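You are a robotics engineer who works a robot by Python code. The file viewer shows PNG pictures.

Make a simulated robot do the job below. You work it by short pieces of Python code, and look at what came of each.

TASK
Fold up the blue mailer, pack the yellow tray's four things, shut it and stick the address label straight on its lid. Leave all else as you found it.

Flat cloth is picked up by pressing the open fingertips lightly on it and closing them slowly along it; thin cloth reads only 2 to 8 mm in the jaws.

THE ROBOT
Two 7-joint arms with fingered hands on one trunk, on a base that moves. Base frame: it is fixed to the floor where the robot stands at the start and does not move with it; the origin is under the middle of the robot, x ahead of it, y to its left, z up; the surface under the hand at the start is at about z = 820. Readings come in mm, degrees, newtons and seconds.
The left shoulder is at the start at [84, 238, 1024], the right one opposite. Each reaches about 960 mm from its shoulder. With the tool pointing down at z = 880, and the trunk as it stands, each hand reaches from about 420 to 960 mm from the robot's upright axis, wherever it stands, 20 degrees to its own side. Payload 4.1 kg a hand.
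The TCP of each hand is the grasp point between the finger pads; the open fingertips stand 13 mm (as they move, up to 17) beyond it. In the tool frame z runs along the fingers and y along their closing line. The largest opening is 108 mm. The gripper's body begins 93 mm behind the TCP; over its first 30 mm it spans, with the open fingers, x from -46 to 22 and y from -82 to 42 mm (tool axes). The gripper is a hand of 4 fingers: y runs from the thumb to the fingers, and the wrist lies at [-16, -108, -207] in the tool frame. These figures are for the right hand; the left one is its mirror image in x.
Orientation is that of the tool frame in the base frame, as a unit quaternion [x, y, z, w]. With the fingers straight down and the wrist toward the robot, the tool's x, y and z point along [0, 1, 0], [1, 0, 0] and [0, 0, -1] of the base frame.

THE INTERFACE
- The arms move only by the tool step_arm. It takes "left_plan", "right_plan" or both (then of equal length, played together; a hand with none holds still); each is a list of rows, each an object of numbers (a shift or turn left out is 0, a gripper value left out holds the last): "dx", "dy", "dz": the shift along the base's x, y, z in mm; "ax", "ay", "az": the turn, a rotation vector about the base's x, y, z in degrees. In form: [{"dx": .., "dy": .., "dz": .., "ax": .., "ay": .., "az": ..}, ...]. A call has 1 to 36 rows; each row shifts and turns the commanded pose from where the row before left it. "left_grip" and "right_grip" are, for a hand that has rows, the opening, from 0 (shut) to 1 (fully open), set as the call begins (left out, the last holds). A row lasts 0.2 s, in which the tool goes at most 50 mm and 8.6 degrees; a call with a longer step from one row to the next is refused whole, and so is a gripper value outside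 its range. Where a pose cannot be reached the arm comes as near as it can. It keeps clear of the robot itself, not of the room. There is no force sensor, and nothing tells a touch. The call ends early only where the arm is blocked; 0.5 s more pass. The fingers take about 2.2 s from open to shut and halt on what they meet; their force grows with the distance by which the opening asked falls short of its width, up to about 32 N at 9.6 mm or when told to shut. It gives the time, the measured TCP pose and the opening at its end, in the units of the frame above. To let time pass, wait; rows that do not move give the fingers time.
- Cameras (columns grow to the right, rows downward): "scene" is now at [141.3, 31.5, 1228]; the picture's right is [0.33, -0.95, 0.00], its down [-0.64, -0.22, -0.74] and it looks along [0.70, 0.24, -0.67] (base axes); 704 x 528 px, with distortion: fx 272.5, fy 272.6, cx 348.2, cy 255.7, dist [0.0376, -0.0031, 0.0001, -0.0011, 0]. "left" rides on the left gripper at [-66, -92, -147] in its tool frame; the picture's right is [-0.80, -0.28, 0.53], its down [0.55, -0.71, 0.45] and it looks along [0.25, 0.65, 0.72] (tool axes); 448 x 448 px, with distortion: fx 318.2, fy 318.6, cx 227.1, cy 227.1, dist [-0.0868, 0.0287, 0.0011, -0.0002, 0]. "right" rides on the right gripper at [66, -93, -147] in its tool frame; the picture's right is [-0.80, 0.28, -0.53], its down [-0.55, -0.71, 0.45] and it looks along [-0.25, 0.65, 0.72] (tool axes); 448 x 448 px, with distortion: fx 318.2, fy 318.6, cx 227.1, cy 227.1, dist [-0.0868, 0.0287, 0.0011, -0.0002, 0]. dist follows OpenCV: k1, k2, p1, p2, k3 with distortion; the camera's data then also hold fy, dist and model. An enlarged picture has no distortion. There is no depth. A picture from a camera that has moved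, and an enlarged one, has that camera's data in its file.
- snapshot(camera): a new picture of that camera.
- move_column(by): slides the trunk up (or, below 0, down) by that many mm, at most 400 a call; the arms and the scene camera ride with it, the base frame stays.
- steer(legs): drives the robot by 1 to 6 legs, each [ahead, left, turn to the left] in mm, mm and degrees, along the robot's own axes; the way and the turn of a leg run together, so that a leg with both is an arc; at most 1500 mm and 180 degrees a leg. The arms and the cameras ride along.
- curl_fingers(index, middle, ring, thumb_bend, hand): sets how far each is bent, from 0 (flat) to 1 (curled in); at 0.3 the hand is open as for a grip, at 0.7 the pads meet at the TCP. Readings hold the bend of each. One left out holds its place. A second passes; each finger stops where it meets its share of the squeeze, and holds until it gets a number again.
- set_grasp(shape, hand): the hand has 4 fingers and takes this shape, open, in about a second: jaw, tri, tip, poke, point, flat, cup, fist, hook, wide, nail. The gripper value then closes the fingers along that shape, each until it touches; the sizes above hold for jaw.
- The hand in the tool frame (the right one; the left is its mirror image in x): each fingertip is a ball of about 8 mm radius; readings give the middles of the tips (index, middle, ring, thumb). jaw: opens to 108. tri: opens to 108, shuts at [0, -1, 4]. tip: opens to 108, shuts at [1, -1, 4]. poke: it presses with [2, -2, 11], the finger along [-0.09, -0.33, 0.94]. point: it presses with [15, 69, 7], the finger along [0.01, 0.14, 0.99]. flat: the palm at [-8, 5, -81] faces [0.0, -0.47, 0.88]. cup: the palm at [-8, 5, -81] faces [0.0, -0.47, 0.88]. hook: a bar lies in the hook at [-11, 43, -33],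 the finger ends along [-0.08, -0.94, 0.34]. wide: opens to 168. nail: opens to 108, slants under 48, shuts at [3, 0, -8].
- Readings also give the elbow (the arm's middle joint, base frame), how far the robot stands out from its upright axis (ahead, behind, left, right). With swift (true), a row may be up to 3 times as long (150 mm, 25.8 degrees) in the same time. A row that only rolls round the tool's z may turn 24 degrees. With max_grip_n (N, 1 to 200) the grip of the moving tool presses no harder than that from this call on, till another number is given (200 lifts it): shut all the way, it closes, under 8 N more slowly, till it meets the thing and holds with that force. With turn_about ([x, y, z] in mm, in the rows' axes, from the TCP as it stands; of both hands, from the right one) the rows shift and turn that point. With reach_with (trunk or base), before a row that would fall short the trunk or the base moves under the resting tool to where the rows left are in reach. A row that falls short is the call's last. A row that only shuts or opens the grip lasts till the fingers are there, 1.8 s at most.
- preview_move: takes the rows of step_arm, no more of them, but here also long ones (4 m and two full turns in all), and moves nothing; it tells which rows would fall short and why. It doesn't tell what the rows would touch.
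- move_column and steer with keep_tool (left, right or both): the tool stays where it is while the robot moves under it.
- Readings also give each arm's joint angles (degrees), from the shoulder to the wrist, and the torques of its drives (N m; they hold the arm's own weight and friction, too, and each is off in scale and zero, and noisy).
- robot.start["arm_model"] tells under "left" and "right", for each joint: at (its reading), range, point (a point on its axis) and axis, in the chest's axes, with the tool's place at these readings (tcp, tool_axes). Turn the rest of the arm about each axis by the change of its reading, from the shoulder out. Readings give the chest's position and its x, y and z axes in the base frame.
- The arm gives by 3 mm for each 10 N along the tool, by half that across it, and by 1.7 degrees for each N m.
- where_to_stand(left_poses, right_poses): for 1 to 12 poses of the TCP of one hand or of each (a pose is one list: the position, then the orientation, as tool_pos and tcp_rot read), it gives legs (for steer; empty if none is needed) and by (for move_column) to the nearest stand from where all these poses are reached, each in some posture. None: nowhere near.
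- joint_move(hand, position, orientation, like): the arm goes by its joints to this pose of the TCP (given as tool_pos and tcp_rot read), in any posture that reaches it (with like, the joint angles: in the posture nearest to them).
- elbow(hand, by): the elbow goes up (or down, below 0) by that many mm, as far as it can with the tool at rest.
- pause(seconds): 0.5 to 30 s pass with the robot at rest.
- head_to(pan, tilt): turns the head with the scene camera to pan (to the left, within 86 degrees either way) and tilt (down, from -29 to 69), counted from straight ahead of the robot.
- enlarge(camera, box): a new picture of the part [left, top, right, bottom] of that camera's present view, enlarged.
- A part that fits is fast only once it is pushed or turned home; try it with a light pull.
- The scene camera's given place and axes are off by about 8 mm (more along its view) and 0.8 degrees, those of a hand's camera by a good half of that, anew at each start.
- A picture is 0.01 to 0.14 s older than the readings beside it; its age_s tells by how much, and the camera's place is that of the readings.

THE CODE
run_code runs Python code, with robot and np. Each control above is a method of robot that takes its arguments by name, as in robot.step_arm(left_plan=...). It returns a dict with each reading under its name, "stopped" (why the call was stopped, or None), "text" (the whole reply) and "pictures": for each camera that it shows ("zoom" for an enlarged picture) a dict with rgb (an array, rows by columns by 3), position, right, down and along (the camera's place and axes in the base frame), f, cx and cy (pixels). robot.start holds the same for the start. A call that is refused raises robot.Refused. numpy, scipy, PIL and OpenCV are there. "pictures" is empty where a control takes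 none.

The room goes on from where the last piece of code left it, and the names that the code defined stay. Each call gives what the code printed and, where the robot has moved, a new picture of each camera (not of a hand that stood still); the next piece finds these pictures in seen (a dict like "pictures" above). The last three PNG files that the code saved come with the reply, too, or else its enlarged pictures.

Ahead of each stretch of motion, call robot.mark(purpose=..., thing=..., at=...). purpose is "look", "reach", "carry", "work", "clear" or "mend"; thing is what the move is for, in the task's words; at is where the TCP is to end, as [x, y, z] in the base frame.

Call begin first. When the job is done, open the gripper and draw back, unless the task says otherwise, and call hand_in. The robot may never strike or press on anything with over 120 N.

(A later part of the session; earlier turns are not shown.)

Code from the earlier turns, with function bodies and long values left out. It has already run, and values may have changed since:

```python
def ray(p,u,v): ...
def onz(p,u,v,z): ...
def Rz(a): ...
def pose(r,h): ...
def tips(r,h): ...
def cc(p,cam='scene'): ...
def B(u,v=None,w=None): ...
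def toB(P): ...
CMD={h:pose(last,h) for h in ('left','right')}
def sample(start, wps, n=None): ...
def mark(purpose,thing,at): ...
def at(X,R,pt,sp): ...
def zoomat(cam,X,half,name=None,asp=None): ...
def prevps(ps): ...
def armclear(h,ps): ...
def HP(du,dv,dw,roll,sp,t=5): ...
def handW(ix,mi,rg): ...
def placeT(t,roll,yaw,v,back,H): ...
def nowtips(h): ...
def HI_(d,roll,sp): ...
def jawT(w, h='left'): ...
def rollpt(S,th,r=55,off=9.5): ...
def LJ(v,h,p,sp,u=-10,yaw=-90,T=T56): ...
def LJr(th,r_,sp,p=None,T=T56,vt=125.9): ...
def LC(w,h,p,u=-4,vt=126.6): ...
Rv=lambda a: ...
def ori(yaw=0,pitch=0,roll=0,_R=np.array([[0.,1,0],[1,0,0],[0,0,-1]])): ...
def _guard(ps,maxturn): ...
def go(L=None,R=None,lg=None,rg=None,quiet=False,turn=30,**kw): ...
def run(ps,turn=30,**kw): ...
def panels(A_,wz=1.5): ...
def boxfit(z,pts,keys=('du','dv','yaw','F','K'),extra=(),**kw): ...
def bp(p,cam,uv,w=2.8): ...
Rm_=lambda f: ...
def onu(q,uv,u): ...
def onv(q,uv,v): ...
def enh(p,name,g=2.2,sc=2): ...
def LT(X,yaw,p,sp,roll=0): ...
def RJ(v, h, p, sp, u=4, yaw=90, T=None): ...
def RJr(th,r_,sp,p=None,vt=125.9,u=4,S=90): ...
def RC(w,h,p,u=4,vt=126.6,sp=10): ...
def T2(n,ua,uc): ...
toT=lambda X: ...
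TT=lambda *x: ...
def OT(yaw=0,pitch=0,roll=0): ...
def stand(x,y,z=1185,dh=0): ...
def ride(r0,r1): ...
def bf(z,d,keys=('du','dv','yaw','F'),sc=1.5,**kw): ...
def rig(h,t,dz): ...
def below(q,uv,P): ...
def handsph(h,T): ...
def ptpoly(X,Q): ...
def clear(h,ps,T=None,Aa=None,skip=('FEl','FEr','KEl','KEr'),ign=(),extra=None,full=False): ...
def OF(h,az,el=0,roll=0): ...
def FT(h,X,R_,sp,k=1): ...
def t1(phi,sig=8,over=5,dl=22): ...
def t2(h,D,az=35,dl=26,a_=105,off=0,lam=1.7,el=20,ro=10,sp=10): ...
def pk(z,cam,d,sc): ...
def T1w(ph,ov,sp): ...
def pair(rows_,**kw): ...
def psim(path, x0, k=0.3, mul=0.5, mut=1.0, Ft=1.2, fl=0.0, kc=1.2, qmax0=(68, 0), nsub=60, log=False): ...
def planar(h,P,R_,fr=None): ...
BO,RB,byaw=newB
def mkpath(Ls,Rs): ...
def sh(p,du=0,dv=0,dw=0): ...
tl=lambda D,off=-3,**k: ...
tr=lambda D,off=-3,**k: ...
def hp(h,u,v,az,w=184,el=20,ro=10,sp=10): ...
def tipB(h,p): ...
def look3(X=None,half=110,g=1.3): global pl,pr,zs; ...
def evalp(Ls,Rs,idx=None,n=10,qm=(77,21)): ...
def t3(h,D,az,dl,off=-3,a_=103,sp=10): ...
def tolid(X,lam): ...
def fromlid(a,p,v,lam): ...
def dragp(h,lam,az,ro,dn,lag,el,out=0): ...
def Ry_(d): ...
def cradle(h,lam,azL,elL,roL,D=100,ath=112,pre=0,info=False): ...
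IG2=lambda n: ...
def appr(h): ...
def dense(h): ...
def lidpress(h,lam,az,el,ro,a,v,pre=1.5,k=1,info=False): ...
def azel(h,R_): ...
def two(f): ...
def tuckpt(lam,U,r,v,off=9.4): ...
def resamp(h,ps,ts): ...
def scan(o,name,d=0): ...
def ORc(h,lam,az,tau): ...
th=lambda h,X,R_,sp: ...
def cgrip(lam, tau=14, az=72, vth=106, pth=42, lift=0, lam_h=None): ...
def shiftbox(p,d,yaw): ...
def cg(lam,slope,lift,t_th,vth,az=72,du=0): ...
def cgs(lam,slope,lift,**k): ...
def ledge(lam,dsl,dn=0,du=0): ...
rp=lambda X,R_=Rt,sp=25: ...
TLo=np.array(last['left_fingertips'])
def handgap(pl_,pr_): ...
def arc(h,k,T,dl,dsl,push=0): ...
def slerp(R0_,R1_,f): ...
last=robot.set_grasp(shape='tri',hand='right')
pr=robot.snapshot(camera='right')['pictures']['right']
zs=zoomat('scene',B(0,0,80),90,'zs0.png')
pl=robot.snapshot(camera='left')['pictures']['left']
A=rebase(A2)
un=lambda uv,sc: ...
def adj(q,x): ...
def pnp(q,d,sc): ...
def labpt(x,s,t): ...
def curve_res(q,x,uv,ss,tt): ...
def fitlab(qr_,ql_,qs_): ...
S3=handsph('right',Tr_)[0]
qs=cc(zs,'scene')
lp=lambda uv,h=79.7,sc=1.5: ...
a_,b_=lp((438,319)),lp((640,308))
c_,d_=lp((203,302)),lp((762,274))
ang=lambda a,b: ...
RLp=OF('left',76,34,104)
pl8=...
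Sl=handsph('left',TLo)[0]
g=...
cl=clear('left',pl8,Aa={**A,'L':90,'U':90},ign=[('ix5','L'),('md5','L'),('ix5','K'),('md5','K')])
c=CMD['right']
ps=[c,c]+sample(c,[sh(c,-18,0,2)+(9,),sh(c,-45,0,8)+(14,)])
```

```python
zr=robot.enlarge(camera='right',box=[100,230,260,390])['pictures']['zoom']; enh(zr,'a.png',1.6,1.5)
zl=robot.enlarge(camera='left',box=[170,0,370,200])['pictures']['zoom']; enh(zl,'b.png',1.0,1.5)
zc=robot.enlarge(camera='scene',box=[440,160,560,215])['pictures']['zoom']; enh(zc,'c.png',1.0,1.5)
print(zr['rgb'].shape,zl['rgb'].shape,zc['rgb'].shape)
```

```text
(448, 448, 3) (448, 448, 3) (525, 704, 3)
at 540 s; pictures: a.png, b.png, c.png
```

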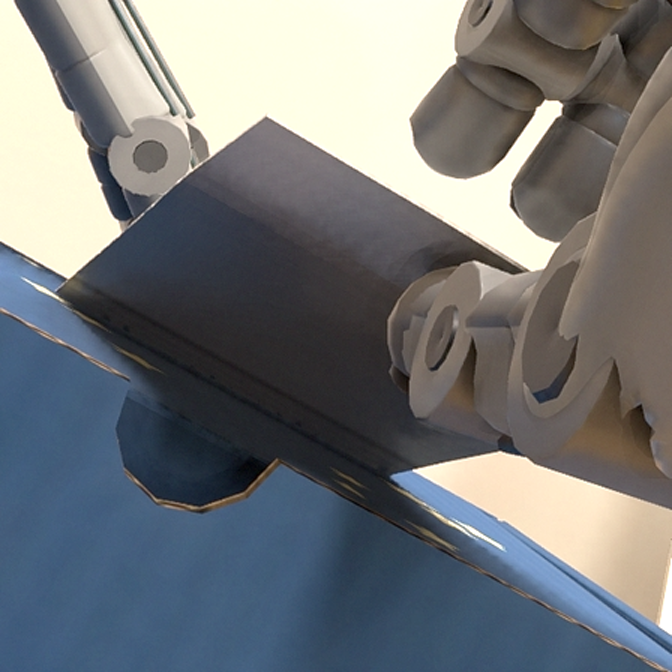

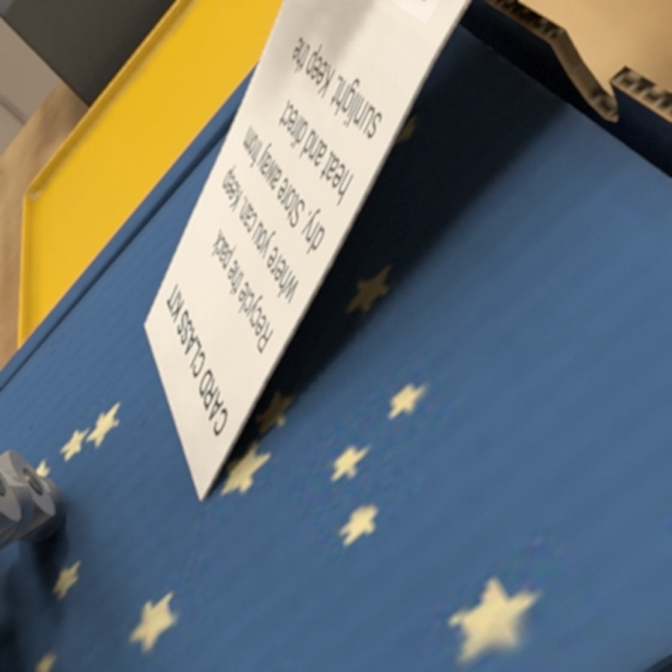

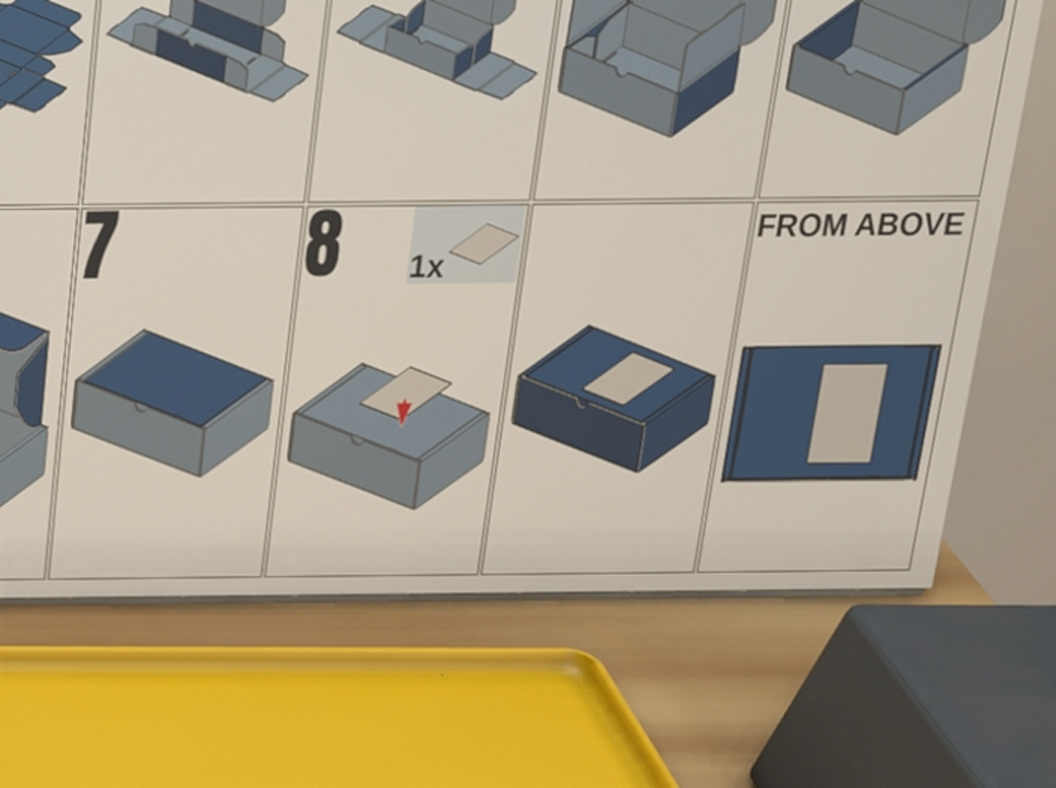

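```python
def trg(obs):
    M=np.zeros((3,3));b=np.zeros(3);rs=[]
    for q,uv,sc in obs:
        o,d=ray(q,*un(uv,sc));d=d/np.linalg.norm(d);Pm=np.eye(3)-np.outer(d,d);M+=Pm;b+=Pm@o;rs.append((o,Pm))
    X=np.linalg.solve(M,b);return toB(X).round(1),[round(float(np.linalg.norm(Pm@(X-o))),1) for o,Pm in rs]
qs=cc(zs,'scene');qr=cc(zr,'right');ql=cc(zl,'left')
print('far-left',trg([(qs,(462,391),1.5),(ql,(203,500),1.5),(qr,(57,292),1.5)]), lp((462,391)).round(1), toB(onz(ql,*un((203,500),1.5),899.7)).round(1))
print('far-right',trg([(ql,(145,324),1.5),(qr,(390,476),1.5)]), toB(onz(ql,*un((145,324),1.5),899.7)).round(1))
print('near-left',trg([(qs,(479,489),1.5),(qr,(267,117),1.5)]))
for uv in [(360,398),(341,443),(330,491),(427,375),(562,337)]: print(uv,lp(uv).round(1))
print(last['left_joint torques'],last['right_fingertips'])
print(Sl if len(str(Sl))<3000 else len(Sl))
```

```text
far-left (array([ 3.8, 18.2, 81.2]), [1.6, 1.0, 1.2]) [ 7.8 18.6 79.7] [ 3.8 15.3 79.7]
far-right (array([  5.1, -57.6,  80.7]), [0.8, 0.8]) [  6.1 -62.4  79.7]
near-left (array([-103.1,   16.1,  113.3]), [0.6, 0.6])
(360, 398) [ 6.6 75.8 79.7]
(341, 443) [-29.1  86.4  79.7]
(330, 491) [-65.1  92.   79.7]
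(427, 375) [23.2 37.6 79.7]
(562, 337) [ 50.8 -42.9  79.7]
[23.56, 7.16, 8.61, 3.87, -0.58, 0.65, -0.02] [[10.0, 13.7, 4.7], [-9.1, 13.9, 3.8], [-26.7, -7.5, -59.8], [0.2, -15.6, 2.8]]
[[ -11.     31.    -84.     11.  ]
 [ -11.4    49.75  -69.83    9.  ]
 [ -11.81   68.49  -55.67   10.  ]
 [ -12.07   81.73  -47.54    8.5 ]
 [ -12.34   94.07  -38.22    8.5 ]
 [ -12.6   105.5   -27.7     7.5 ]
 [  10.     35.    -87.     11.  ]
 [  10.51   58.04  -73.91    9.  ]
 [  11.02   81.07  -60.82   10.  ]
 [  11.35   93.51  -49.49    8.5 ]
 [  11.67  105.02  -36.98    8.5 ]
 [  12.    115.6   -23.3     7.5 ]
 [  32.     32.    -83.     11.  ]
 [  32.6    50.79  -68.9     9.  ]
 [  33.21   69.58  -54.79   10.  ]
 [  33.61   82.82  -46.73    8.5 ]
 [  34.     95.16  -37.46    8.5 ]
 [  34.4   106.6   -27.      7.5 ]
 [  -2.    -42.   -108.     16.  ]
 [   0.62  -51.89  -81.93   14.  ]
 [   3.25  -61.78  -55.86   11.  ]
 [   5.    -62.95  -37.3    10.  ]
 [   6.75  -64.13  -18.75   10.  ]
 [   8.5   -65.3    -0.2     8.  ]
 [  -5.     14.   -102.     19.  ]
 [  -5.    -12.   -117.     19.  ]
 [  -5.    -38.   -134.     19.  ]
 [  13.     14.   -102.     19.  ]
 [  13.    -12.   -117.     19.  ]
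 [  13.    -38.   -134.     19.  ]
 [  31.     14.   -102.     19.  ]
 [  31.    -12.   -117.     19.  ]
 [  31.    -38.   -134.     19.  ]
 [  14.    -62.   -155.     32.  ]
 [  15.    -82.   -178.     36.  ]
 [  16.   -108.   -207.     48.  ]
 [ -68.    -98.   -153.     22.  ]]
at 540 s; pictures: none, as the robot has not moved
```

```python
c=CMD['right'];cl=CMD['left']
Rp=c[1]
pr_=[c,c]+sample(c,[(B(-86,-21.3,137),Rp,10),(B(-70,-21.3,140),Rp,16),(B(-44,-21.3,138),Rp,16)])
pl_=sample(cl,[at(B(44,-18,100),RLp,TLo[0],10),at(B(36,-16,130),RLp,TLo[0],14)],4)
pl_=pl_+[pl_[-1]]*(len(pr_)-len(pl_))
print(prevps({'left':pl_,'right':pr_})[:400])
mark('mend','address label',pr_[-1][0])
run({'left':pl_,'right':pr_},rg=0,max_grip_n=10)
look3(B(0,-19,80),110)
```

```text
every row is in reach
left fingertips at the last pose, as now bent (base frame): [[515.0, 387.0, 950.0], [541.0, 387.0, 951.0], [558.0, 406.0, 956.0], [475.0, 554.0, 913.0]]
right fingertips at the last pose, as now bent (base frame): [[445.0, 371.0, 969.0], [451.0, 354.0, 969.0], [392.0, 316.0, 974.0], [436.0, 359.0, 942.0]]
t 542.2 stopped None
  left B [45.2 87.6 97.1] err [ 0.5 -0.8  0.3] [-0.1  0.5  0.3] fingers 158.5 q [56, 40, -44, 92, 79, -63, -33]
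     tips [[37.7, -16.2, 130.2], [63.4, -24.6, 130.5], [84.5, -12.1, 136.8], [47.0, 153.1, 93.5]]
  right B [-42.5 -22.3 137.1] err [ 1.5 -1.  -0.9] [-0.1 -0.  -0.1] tri 3.4 q [18, 14, -44, 101, -75, -45, 87]
     tips [[-38.5, -13.1, 138.9], [-37.6, -30.9, 140.0], [-108.5, -50.3, 158.0], [-45.2, -21.8, 127.7]]
  elbows [-257.  428.  238.] [-497. -269.   12.]
at 542 s; pictures: scene, right, left, a.png, b.png, c.png
```

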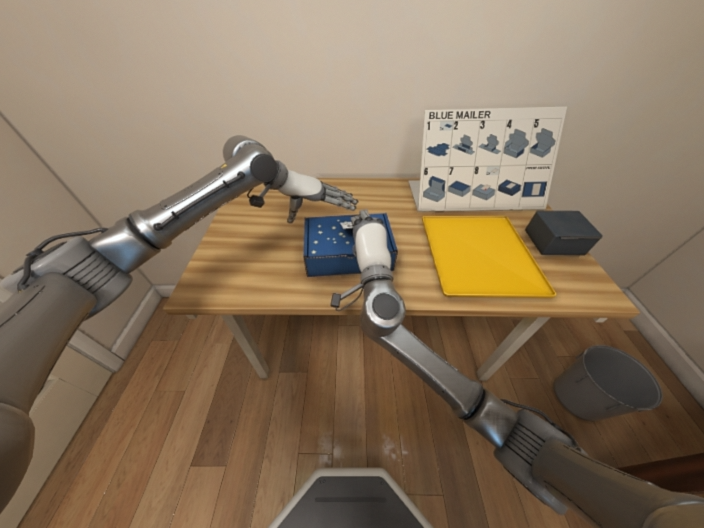

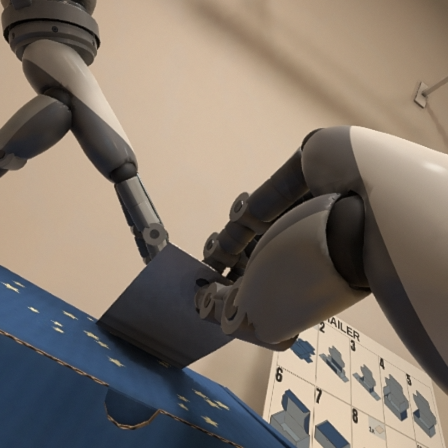

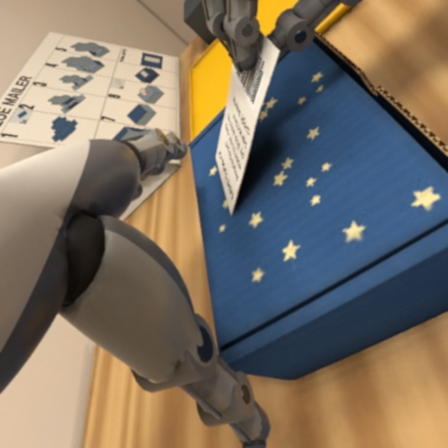

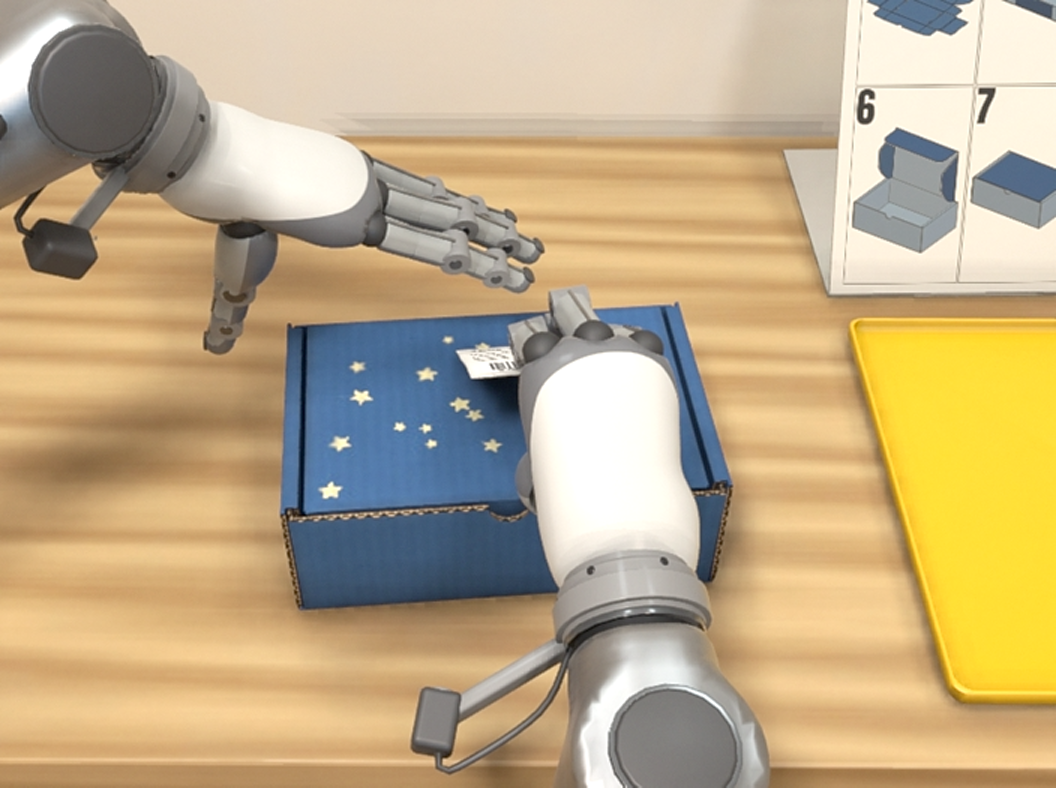

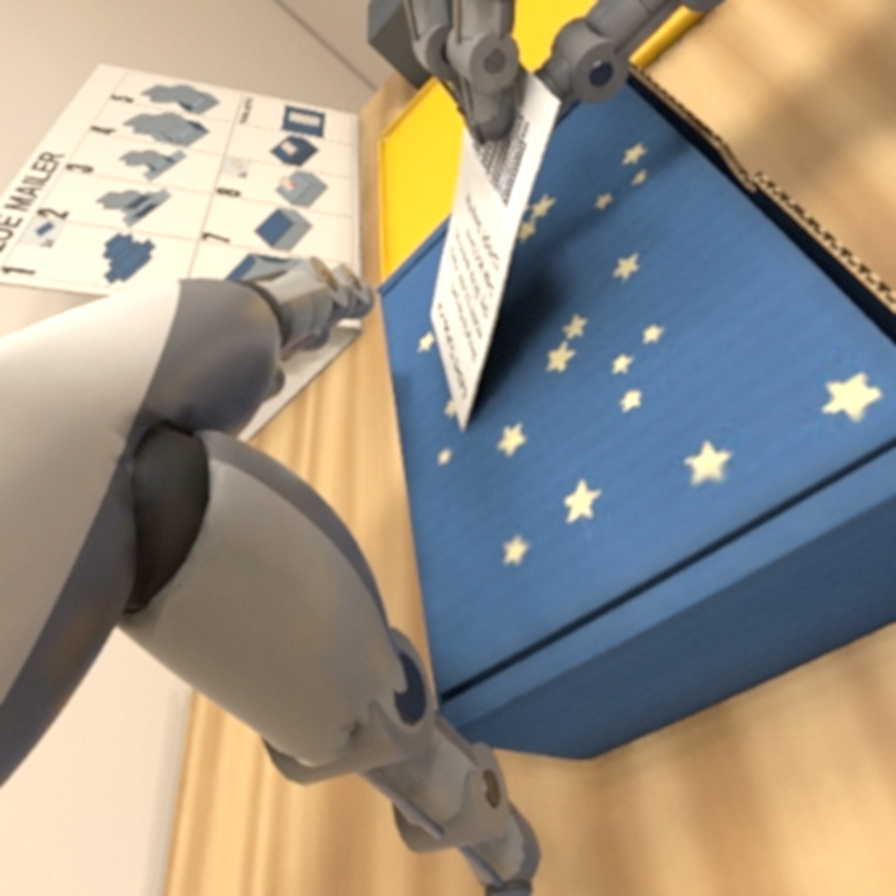

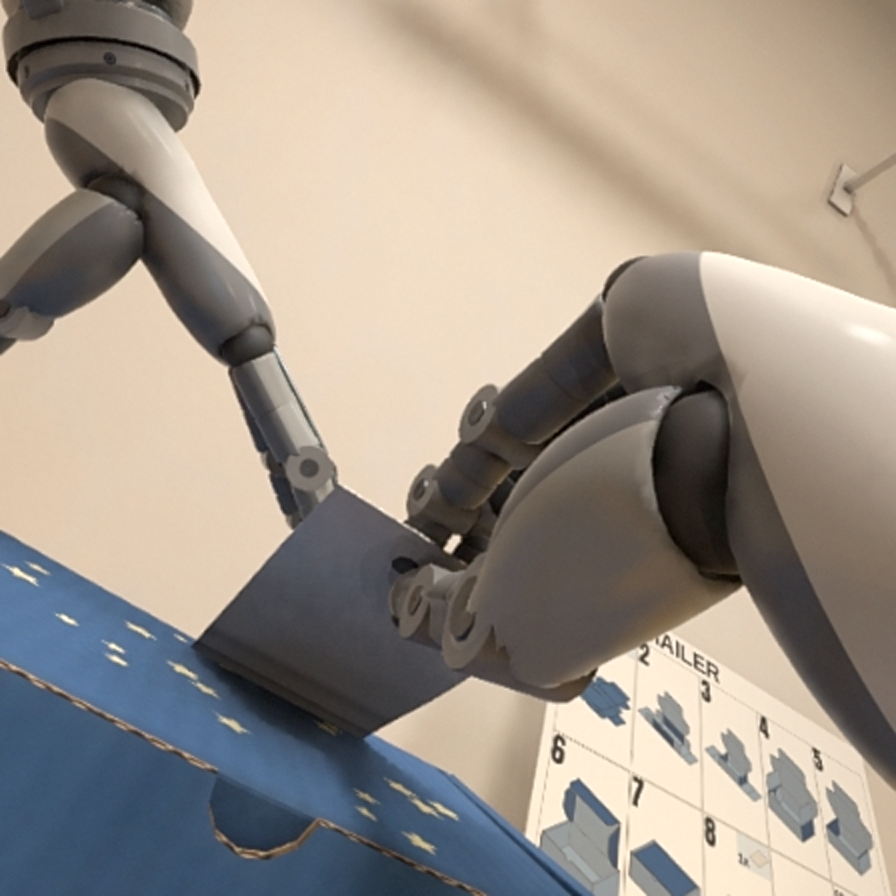

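```python
zr=robot.enlarge(camera='right',box=[80,225,250,395])['pictures']['zoom']; enh(zr,'a.png',1.8,2)
zl=robot.enlarge(camera='left',box=[150,20,370,240])['pictures']['zoom']; enh(zl,'b.png',1.1,2)
qs=cc(zs,'scene');qL=cc(pl,'left');qR=cc(pr,'right')
print('far-left',trg([(qs,(456,350),1.5),(qL,(464,431),2),(qR,(193,645),2)]))
print('far-right',trg([(qL,(431,316),2),(qR,(363,739),2)]))
print('near-left',trg([(qs,(472,380),1.5),(qL,(561,101),2),(qR,(337,485),2)]))
print('lid back corners by left cam',toB(onz(qL,*un((443,700),2),900.5)).round(1),toB(onz(qL,*un((381,292),2),900.5)).round(1))
print('lid corners by scene',[lp(uv).round(1) for uv in [(304,326),(661,307),(301,509),(710,484)]])
```

```text
far-left (array([39.9, 19.8, 82.4]), [0.3, 0.2, 0.2])
far-right (array([ 43.8, -56.2,  81.1]), [0.6, 0.6])
near-left (array([-55.8,  16.3, 142.3]), [0.4, 1.1, 0.8])
lid back corners by left cam [ 70.9 107.   80.5] [  73.5 -112.4   80.5]
lid corners by scene [array([ 73.1, 108.2,  79.7]), array([  73.6, -105.4,   79.7]), array([-77.1, 106.7,  79.7]), array([ -76.6, -105.7,   79.7])]
at 542 s; pictures: a.png, b.png
```

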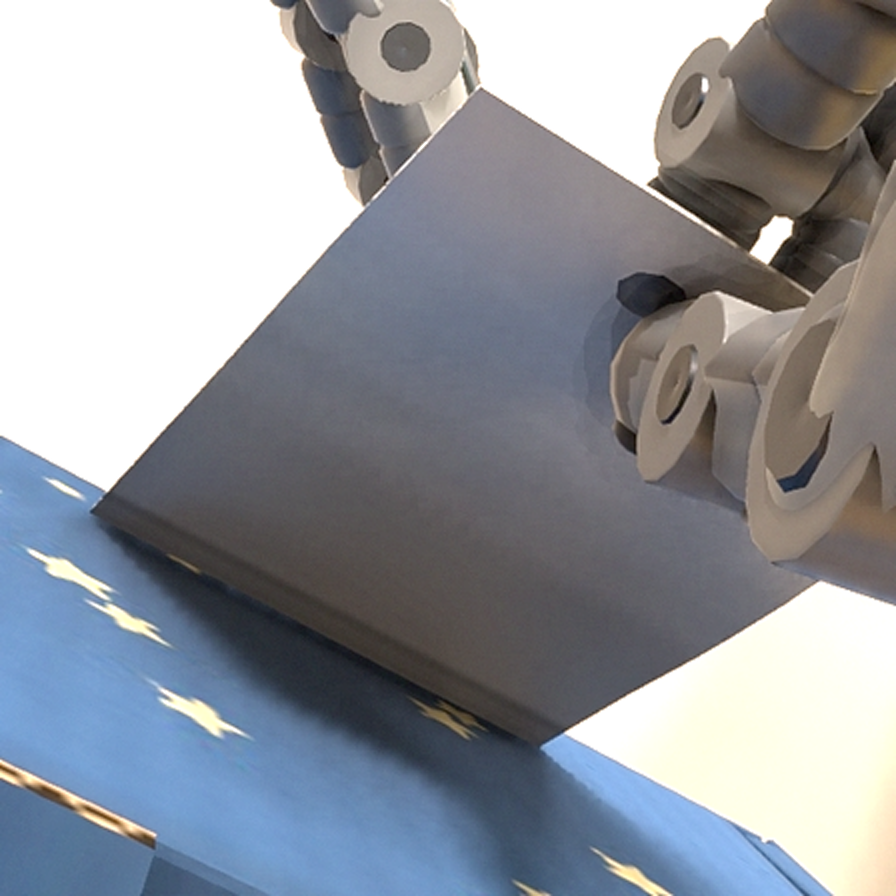

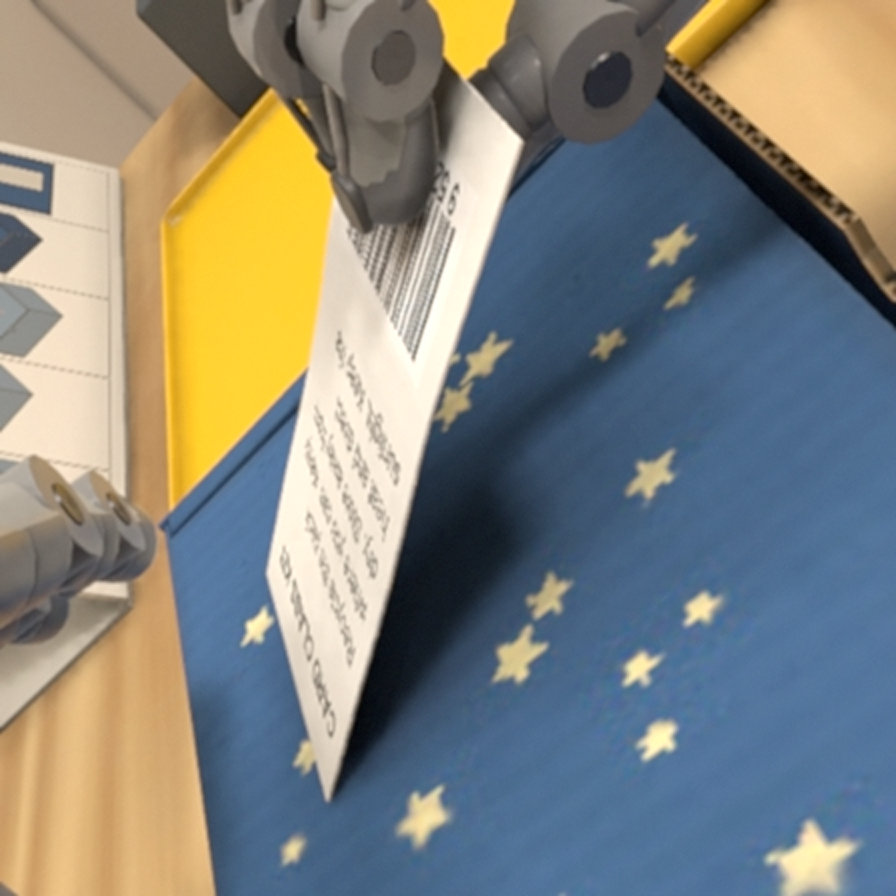

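```python
c=CMD['right']
Rp2=Rz(-1.9)@c[1]
ps=sample(c,[(B(-44,-20.6,135),Rp2,2),(B(-45,-20.3,110),Rp2,7)])
print(len(ps),armclear('right',ps))
mark('carry','address label',ps[-1][0])
run({'right':ps})
look3(B(0,-19,80),90)
```

```text
6 (125, array([ 20.,  15., -48.,  96., -78., -50.,  94.]))
t 543.9 stopped None
  left B [45.  87.5 97. ] err [ 0.4 -0.8  0.2] [-0.1  0.5  0.3] fingers 161.4 q [56, 40, -44, 92, 79, -63, -33]
     tips [[37.6, -16.3, 130.1], [63.3, -24.7, 130.4], [84.4, -12.2, 136.7], [46.2, 156.0, 94.5]]
  right B [-43.9 -20.9 109.7] err [ 1.1 -0.6 -0.3] [-0.   0.2 -0. ] tri 0.2 q [17, 13, -44, 97, -80, -46, 92]
     tips [[-39.1, -12.2, 109.2], [-39.7, -29.4, 110.3], [-111.1, -47.9, 133.4], [-46.4, -20.3, 99.8]]
  elbows [-255.  428.  238.] [-506. -265.   10.]
at 544 s; pictures: scene, right, a.png, b.png, c.png
```

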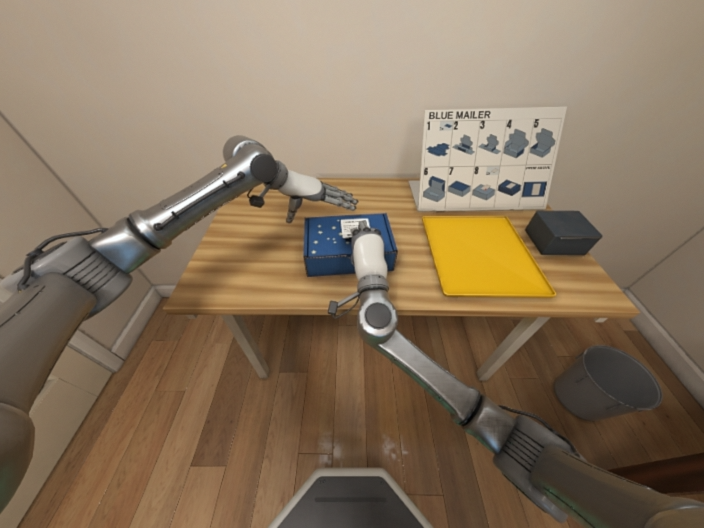

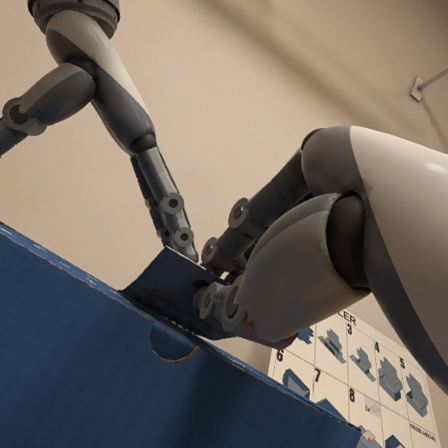

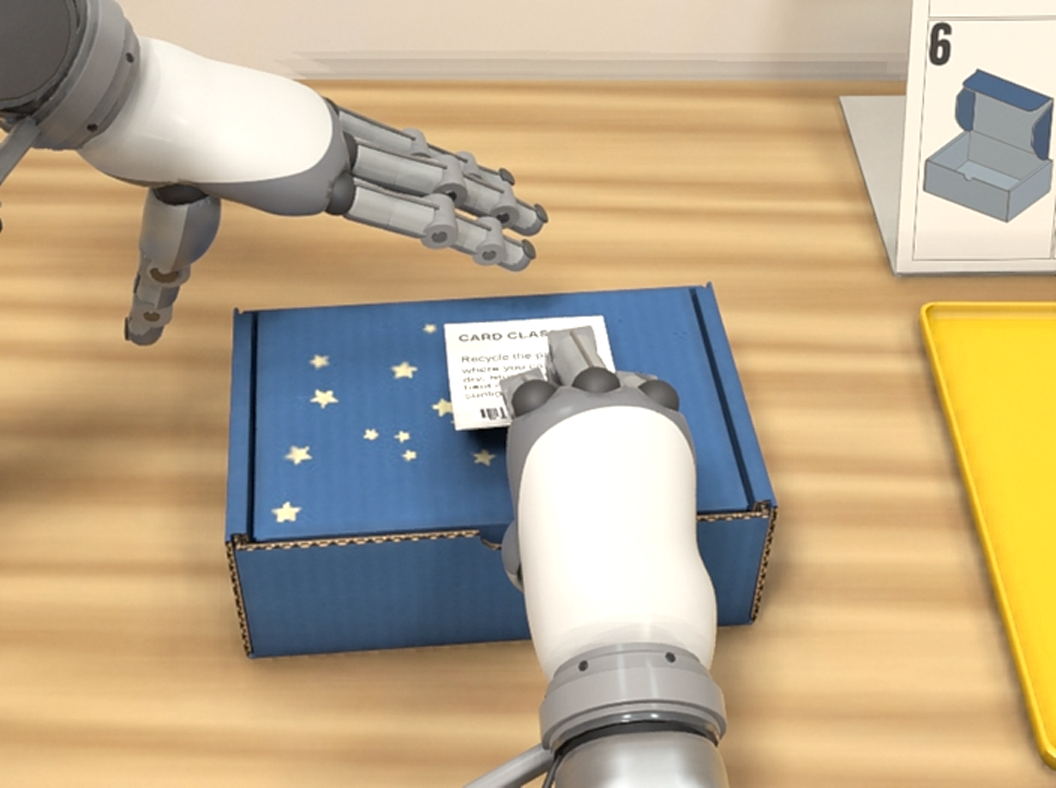

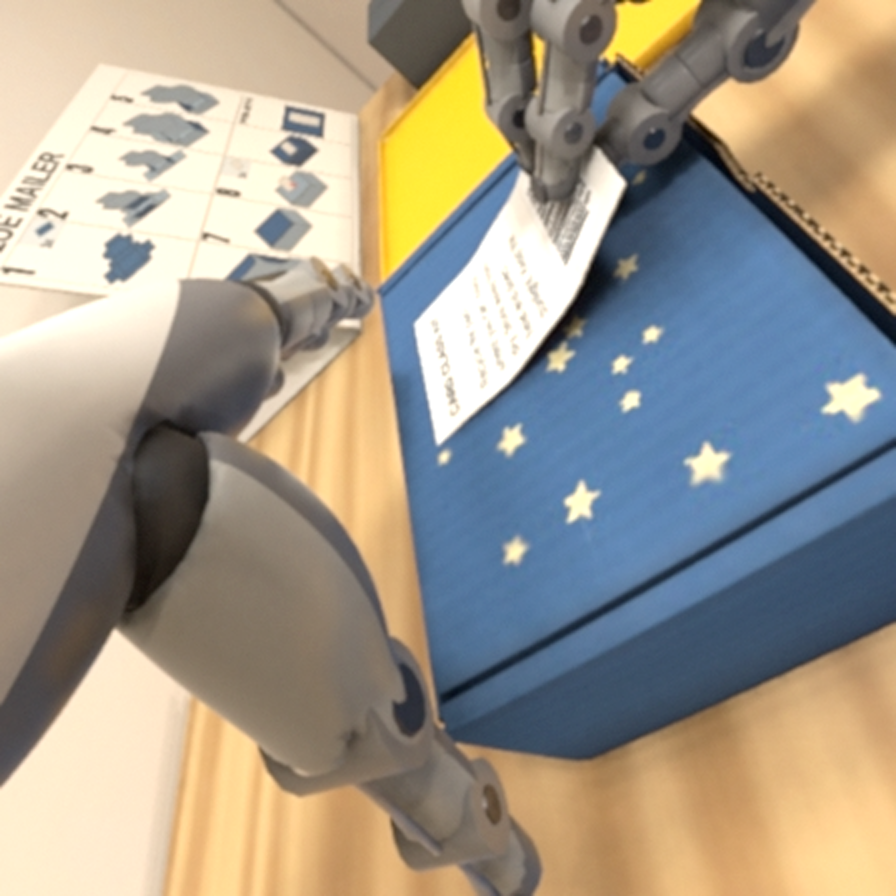

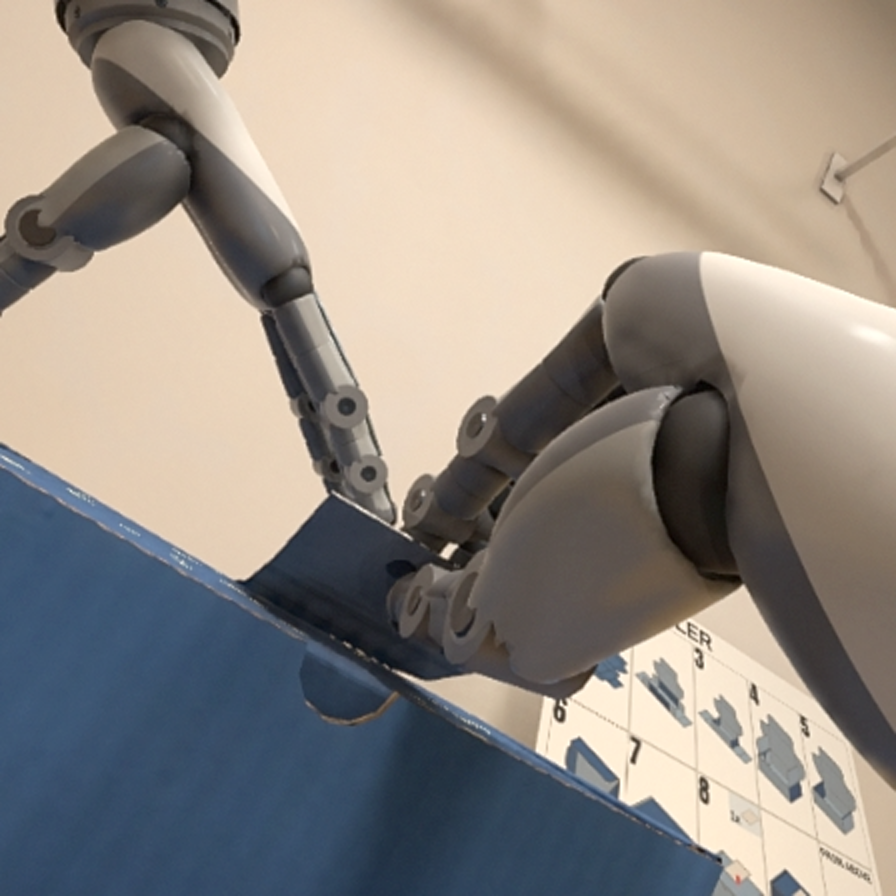

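```python
qs=cc(zs,'scene');qL=cc(pl,'left');qR=cc(pr,'right')
print('far-left',trg([(qs,(445,324),1.5),(qL,(438,446),2)]),'far-right',trg([(qs,(603,317),1.5),(qL,(415,322),2)]))
print('near-left',trg([(qs,(456,430),1.5),(qL,(626,182),2),(qR,(331,493),2)]))
a_,b_=lp((445,324)),lp((603,317));c_,d_=lp((256,311)),lp((692,288));print(a_,b_,c_,d_)
print(np.degrees(np.arctan2(b_[0]-a_[0],a_[1]-b_[1])),np.degrees(np.arctan2(d_[0]-c_[0],c_[1]-d_[1])))
lq=lambda uv:toB(onz(qL,*un(uv,2),900))
a_,b_,c_,d_,e_=lq((438,446)),lq((415,322)),lq((443,700)),lq((381,292)),lq((505,388));print(a_,b_,c_,d_,e_)
print(np.degrees(np.arctan2(b_[0]-a_[0],a_[1]-b_[1])),np.degrees(np.arctan2(d_[0]-c_[0],c_[1]-d_[1])),np.degrees(np.arctan2(a_[1]-e_[1],a_[0]-e_[0])))
zl=robot.enlarge(camera='left',box=[180,60,350,240])['pictures']['zoom']; enh(zl,'b.png',1.0,2)
z2=zoomat('scene',B(10,-19,80),55);enh(z2,'a.png',1.0,1.5)
```

```text
far-left (array([53. , 16.7, 82.1]), [0.1, 0.1]) far-right (array([ 51.4, -59.2,  83.2]), [0.6, 0.6])
near-left (array([-54.9,  17.7, 112.4]), [0.5, 1.2, 0.9])
[55.79 16.55 79.7 ] [ 54.79 -59.75  79.7 ] [ 73.34 107.24  79.7 ] [  73.66 -106.34   79.7 ]
-0.7513208893167848 0.08428401035215441
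[54.85 13.99 80.  ] [ 54.72 -65.62  80.  ] [ 71.22 106.65  80.  ] [  73.86 -113.52   80.  ] [19.43 12.71 80.  ]
-0.09474173294817584 0.6870574373335674 2.0767524394393497
at 544 s; pictures: b.png, a.png
```

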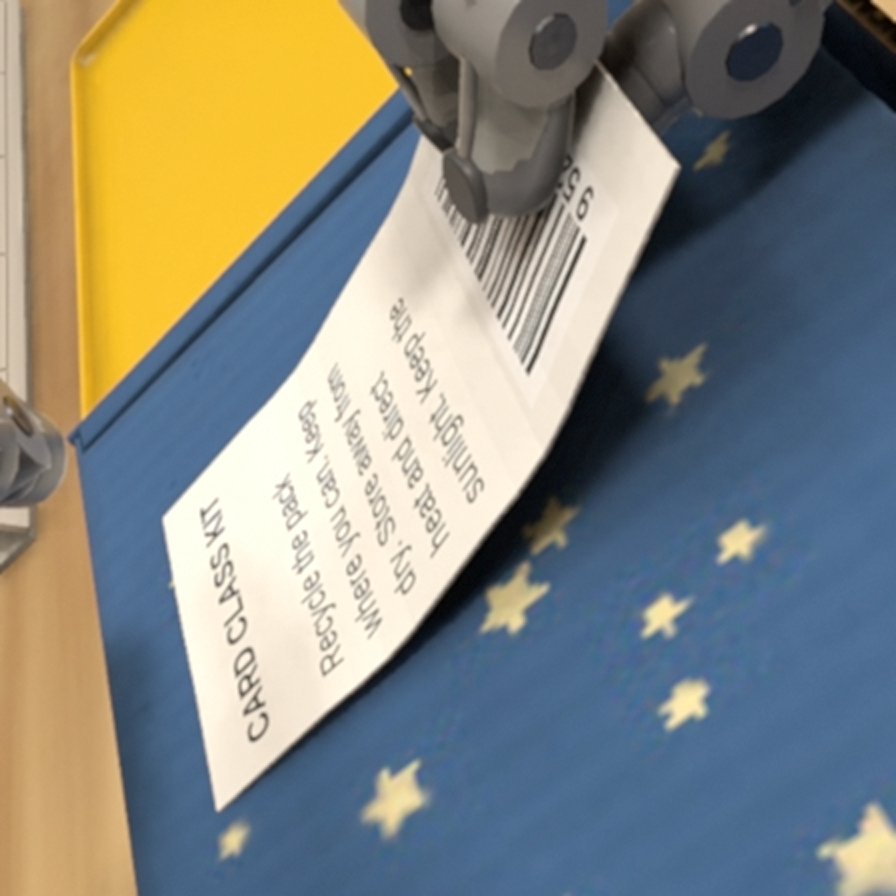

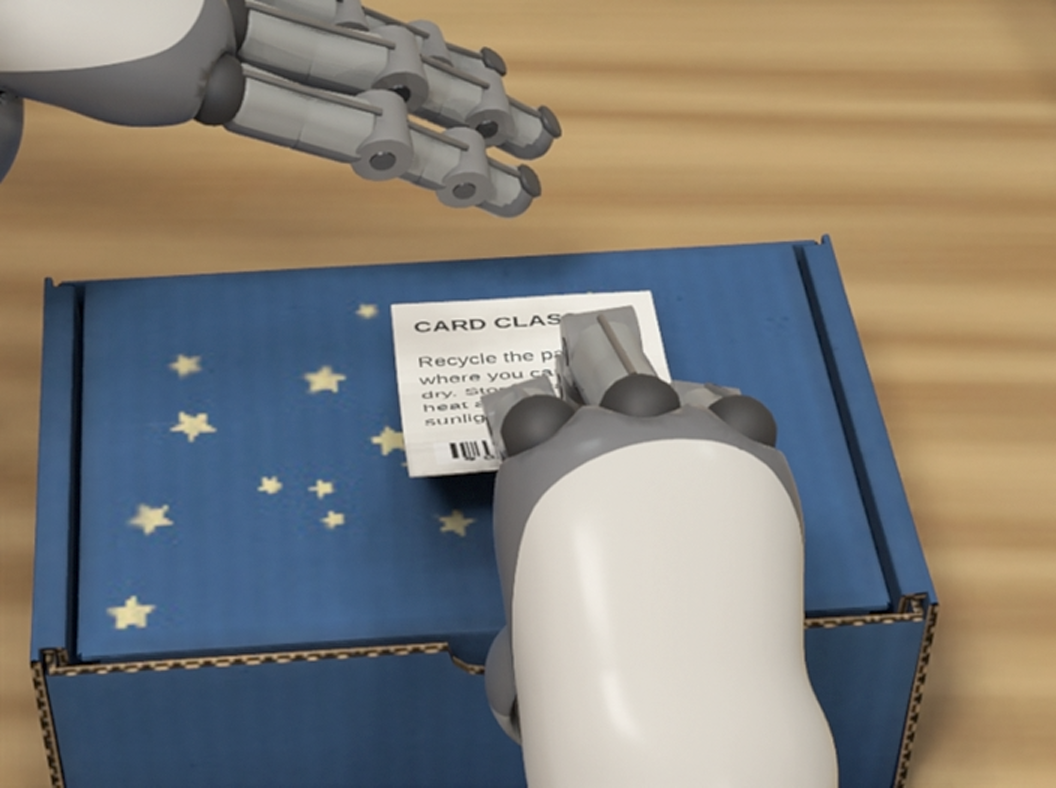

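```python
c=CMD['right'];cl=CMD['left']
pl_=sample(cl,[at(B(22,-16,104),RLp,TLo[0],12),at(B(22,-16,90),RLp,TLo[0],7),at(B(22,-16,80),RLp,TLo[0],3.5)])
pl_=pl_+[pl_[-1]]*3
pr_=sample(c,[(c[0],Rz(0.7)@c[1],5)],2);pr_=pr_+[pr_[-1]]*(len(pl_)-2)
tq0=np.array(last['left_joint torques'])
mark('work','address label',pl_[-1][0])
run({'left':pl_,'right':pr_})
print(np.array(last['left_joint torques'])-tq0,last['left_bend'],last['left_fingertips'])
look3(B(0,-19,80),80)
```

```text
t 546.3 stopped None
  left B [30.4 86.3 49.6] err [-0.3 -2.1  2.8] [-1.  -0.   0.4] fingers 160.6 q [51, 39, -45, 93, 76, -59, -34]
     tips [[22.8, -18.0, 86.9], [49.3, -25.9, 86.7], [69.4, -12.8, 91.1], [31.8, 152.0, 45.3]]
  right B [-43.8 -20.1 110.3] err [1.2 0.2 0.3] [-0.1  0.1 -0.3] tri 0.2 q [17, 13, -44, 97, -80, -46, 93]
     tips [[-39.1, -11.4, 109.8], [-39.6, -28.6, 110.9], [-110.9, -47.6, 134.0], [-46.3, -19.5, 100.4]]
  elbows [-272.  432.  210.] [-506. -264.    9.]
[-3.29  0.01 -2.31  0.04 -0.11 -0.6  -0.07] [0.0, 0.0, 0.0, 0.24] [[-11.7, 106.3, -29.9], [13.1, 116.6, -23.6], [35.1, 105.9, -24.7], [8.0, -65.4, -0.6]]
at 546 s; pictures: scene, left, a.png, b.png, c.png
```

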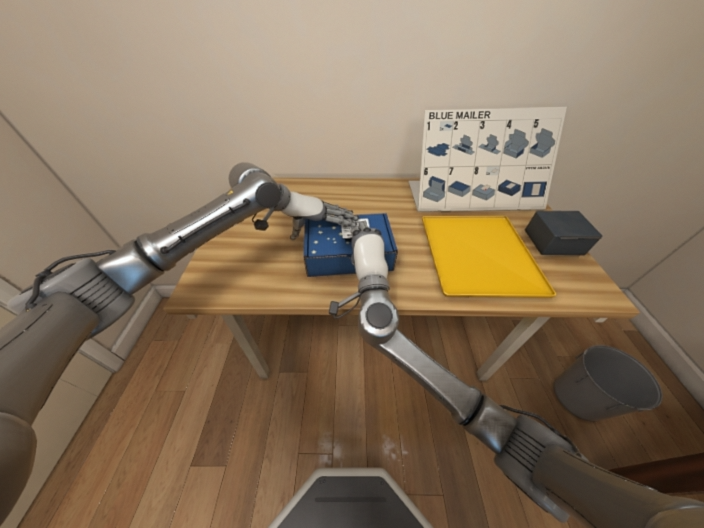

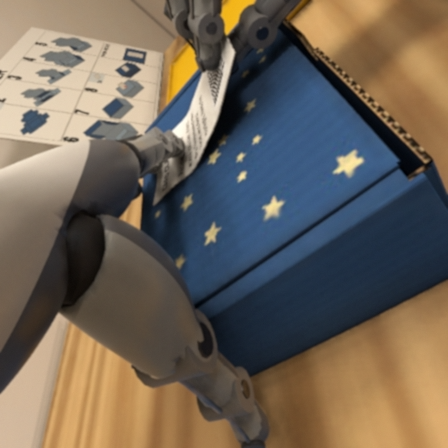

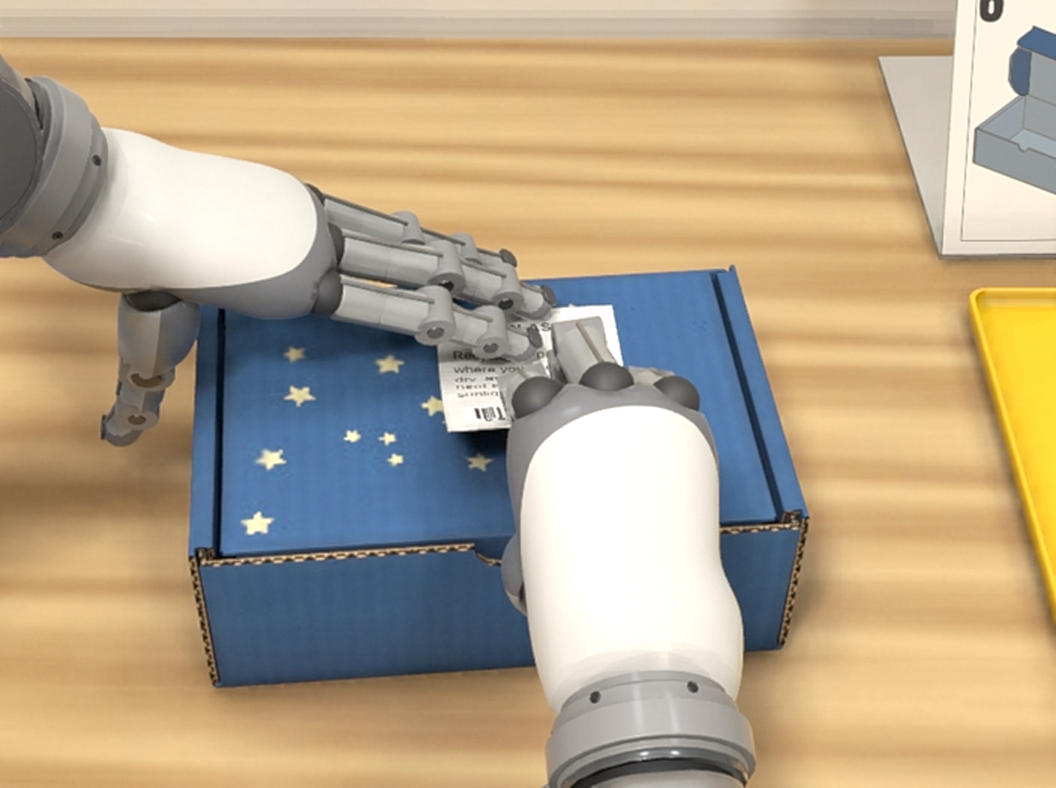

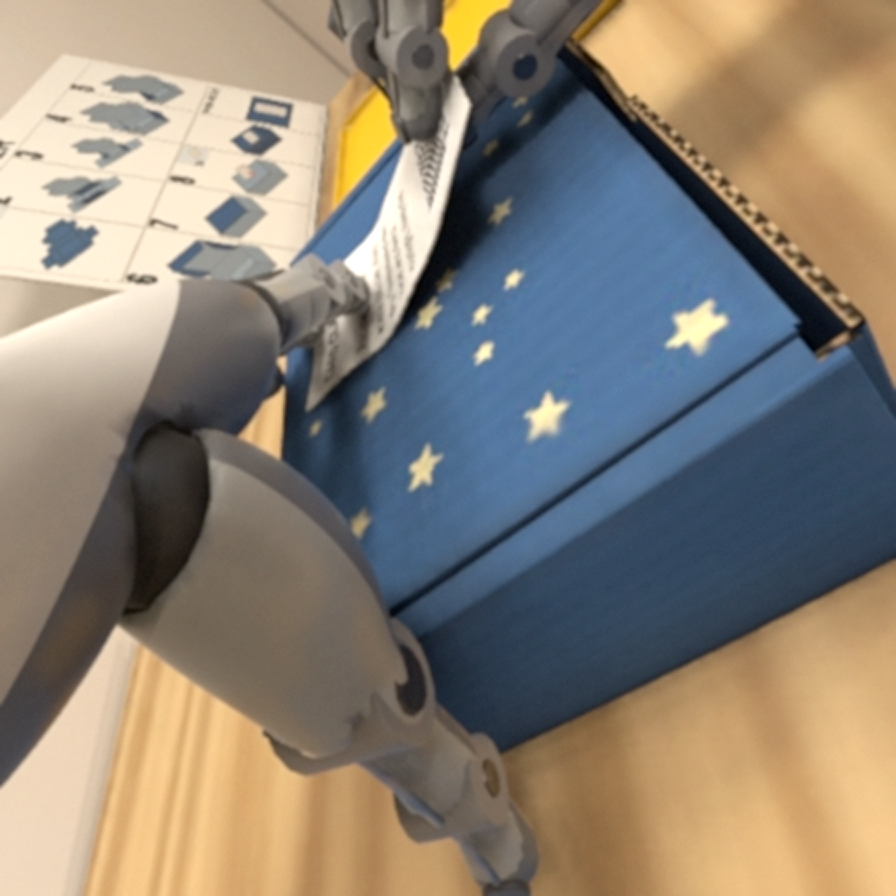

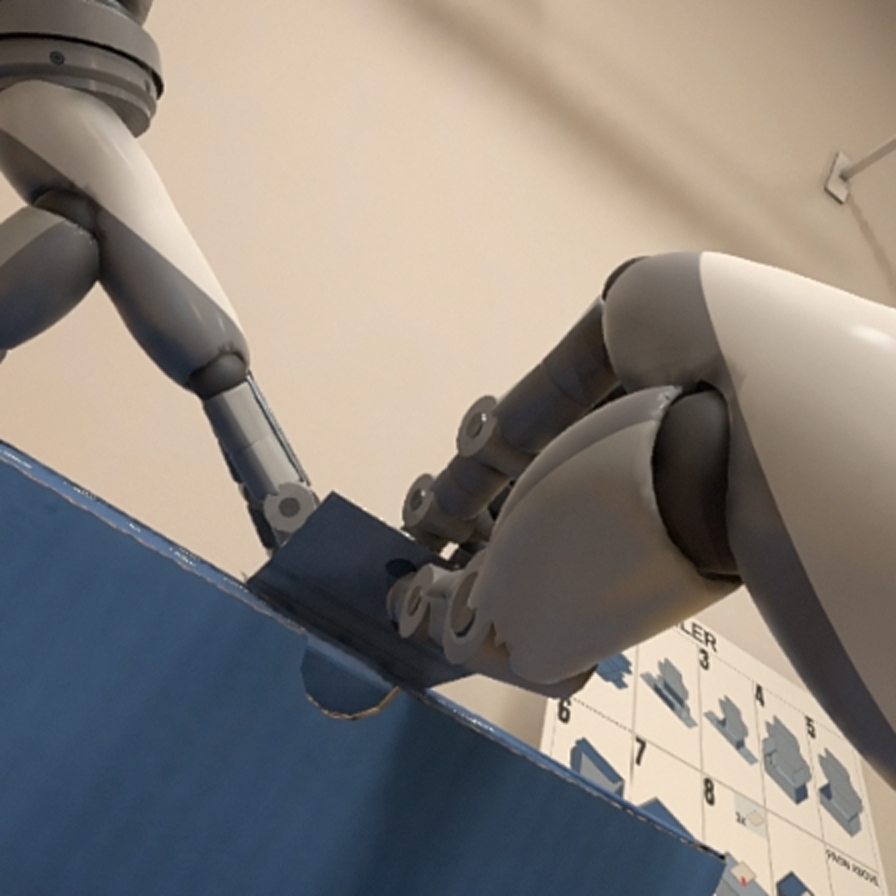

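```python
zl=robot.enlarge(camera='left',box=[130,90,250,220])['pictures']['zoom']; enh(zl,'b.png',1.2,2)
zr=robot.enlarge(camera='right',box=[100,250,180,330])['pictures']['zoom']; enh(zr,'c.png',1.6,2)
z2=zoomat('scene',B(25,-19,80),40);enh(z2,'a.png',1.0,1.5)
```

```text
at 546 s; pictures: b.png, c.png, a.png
```

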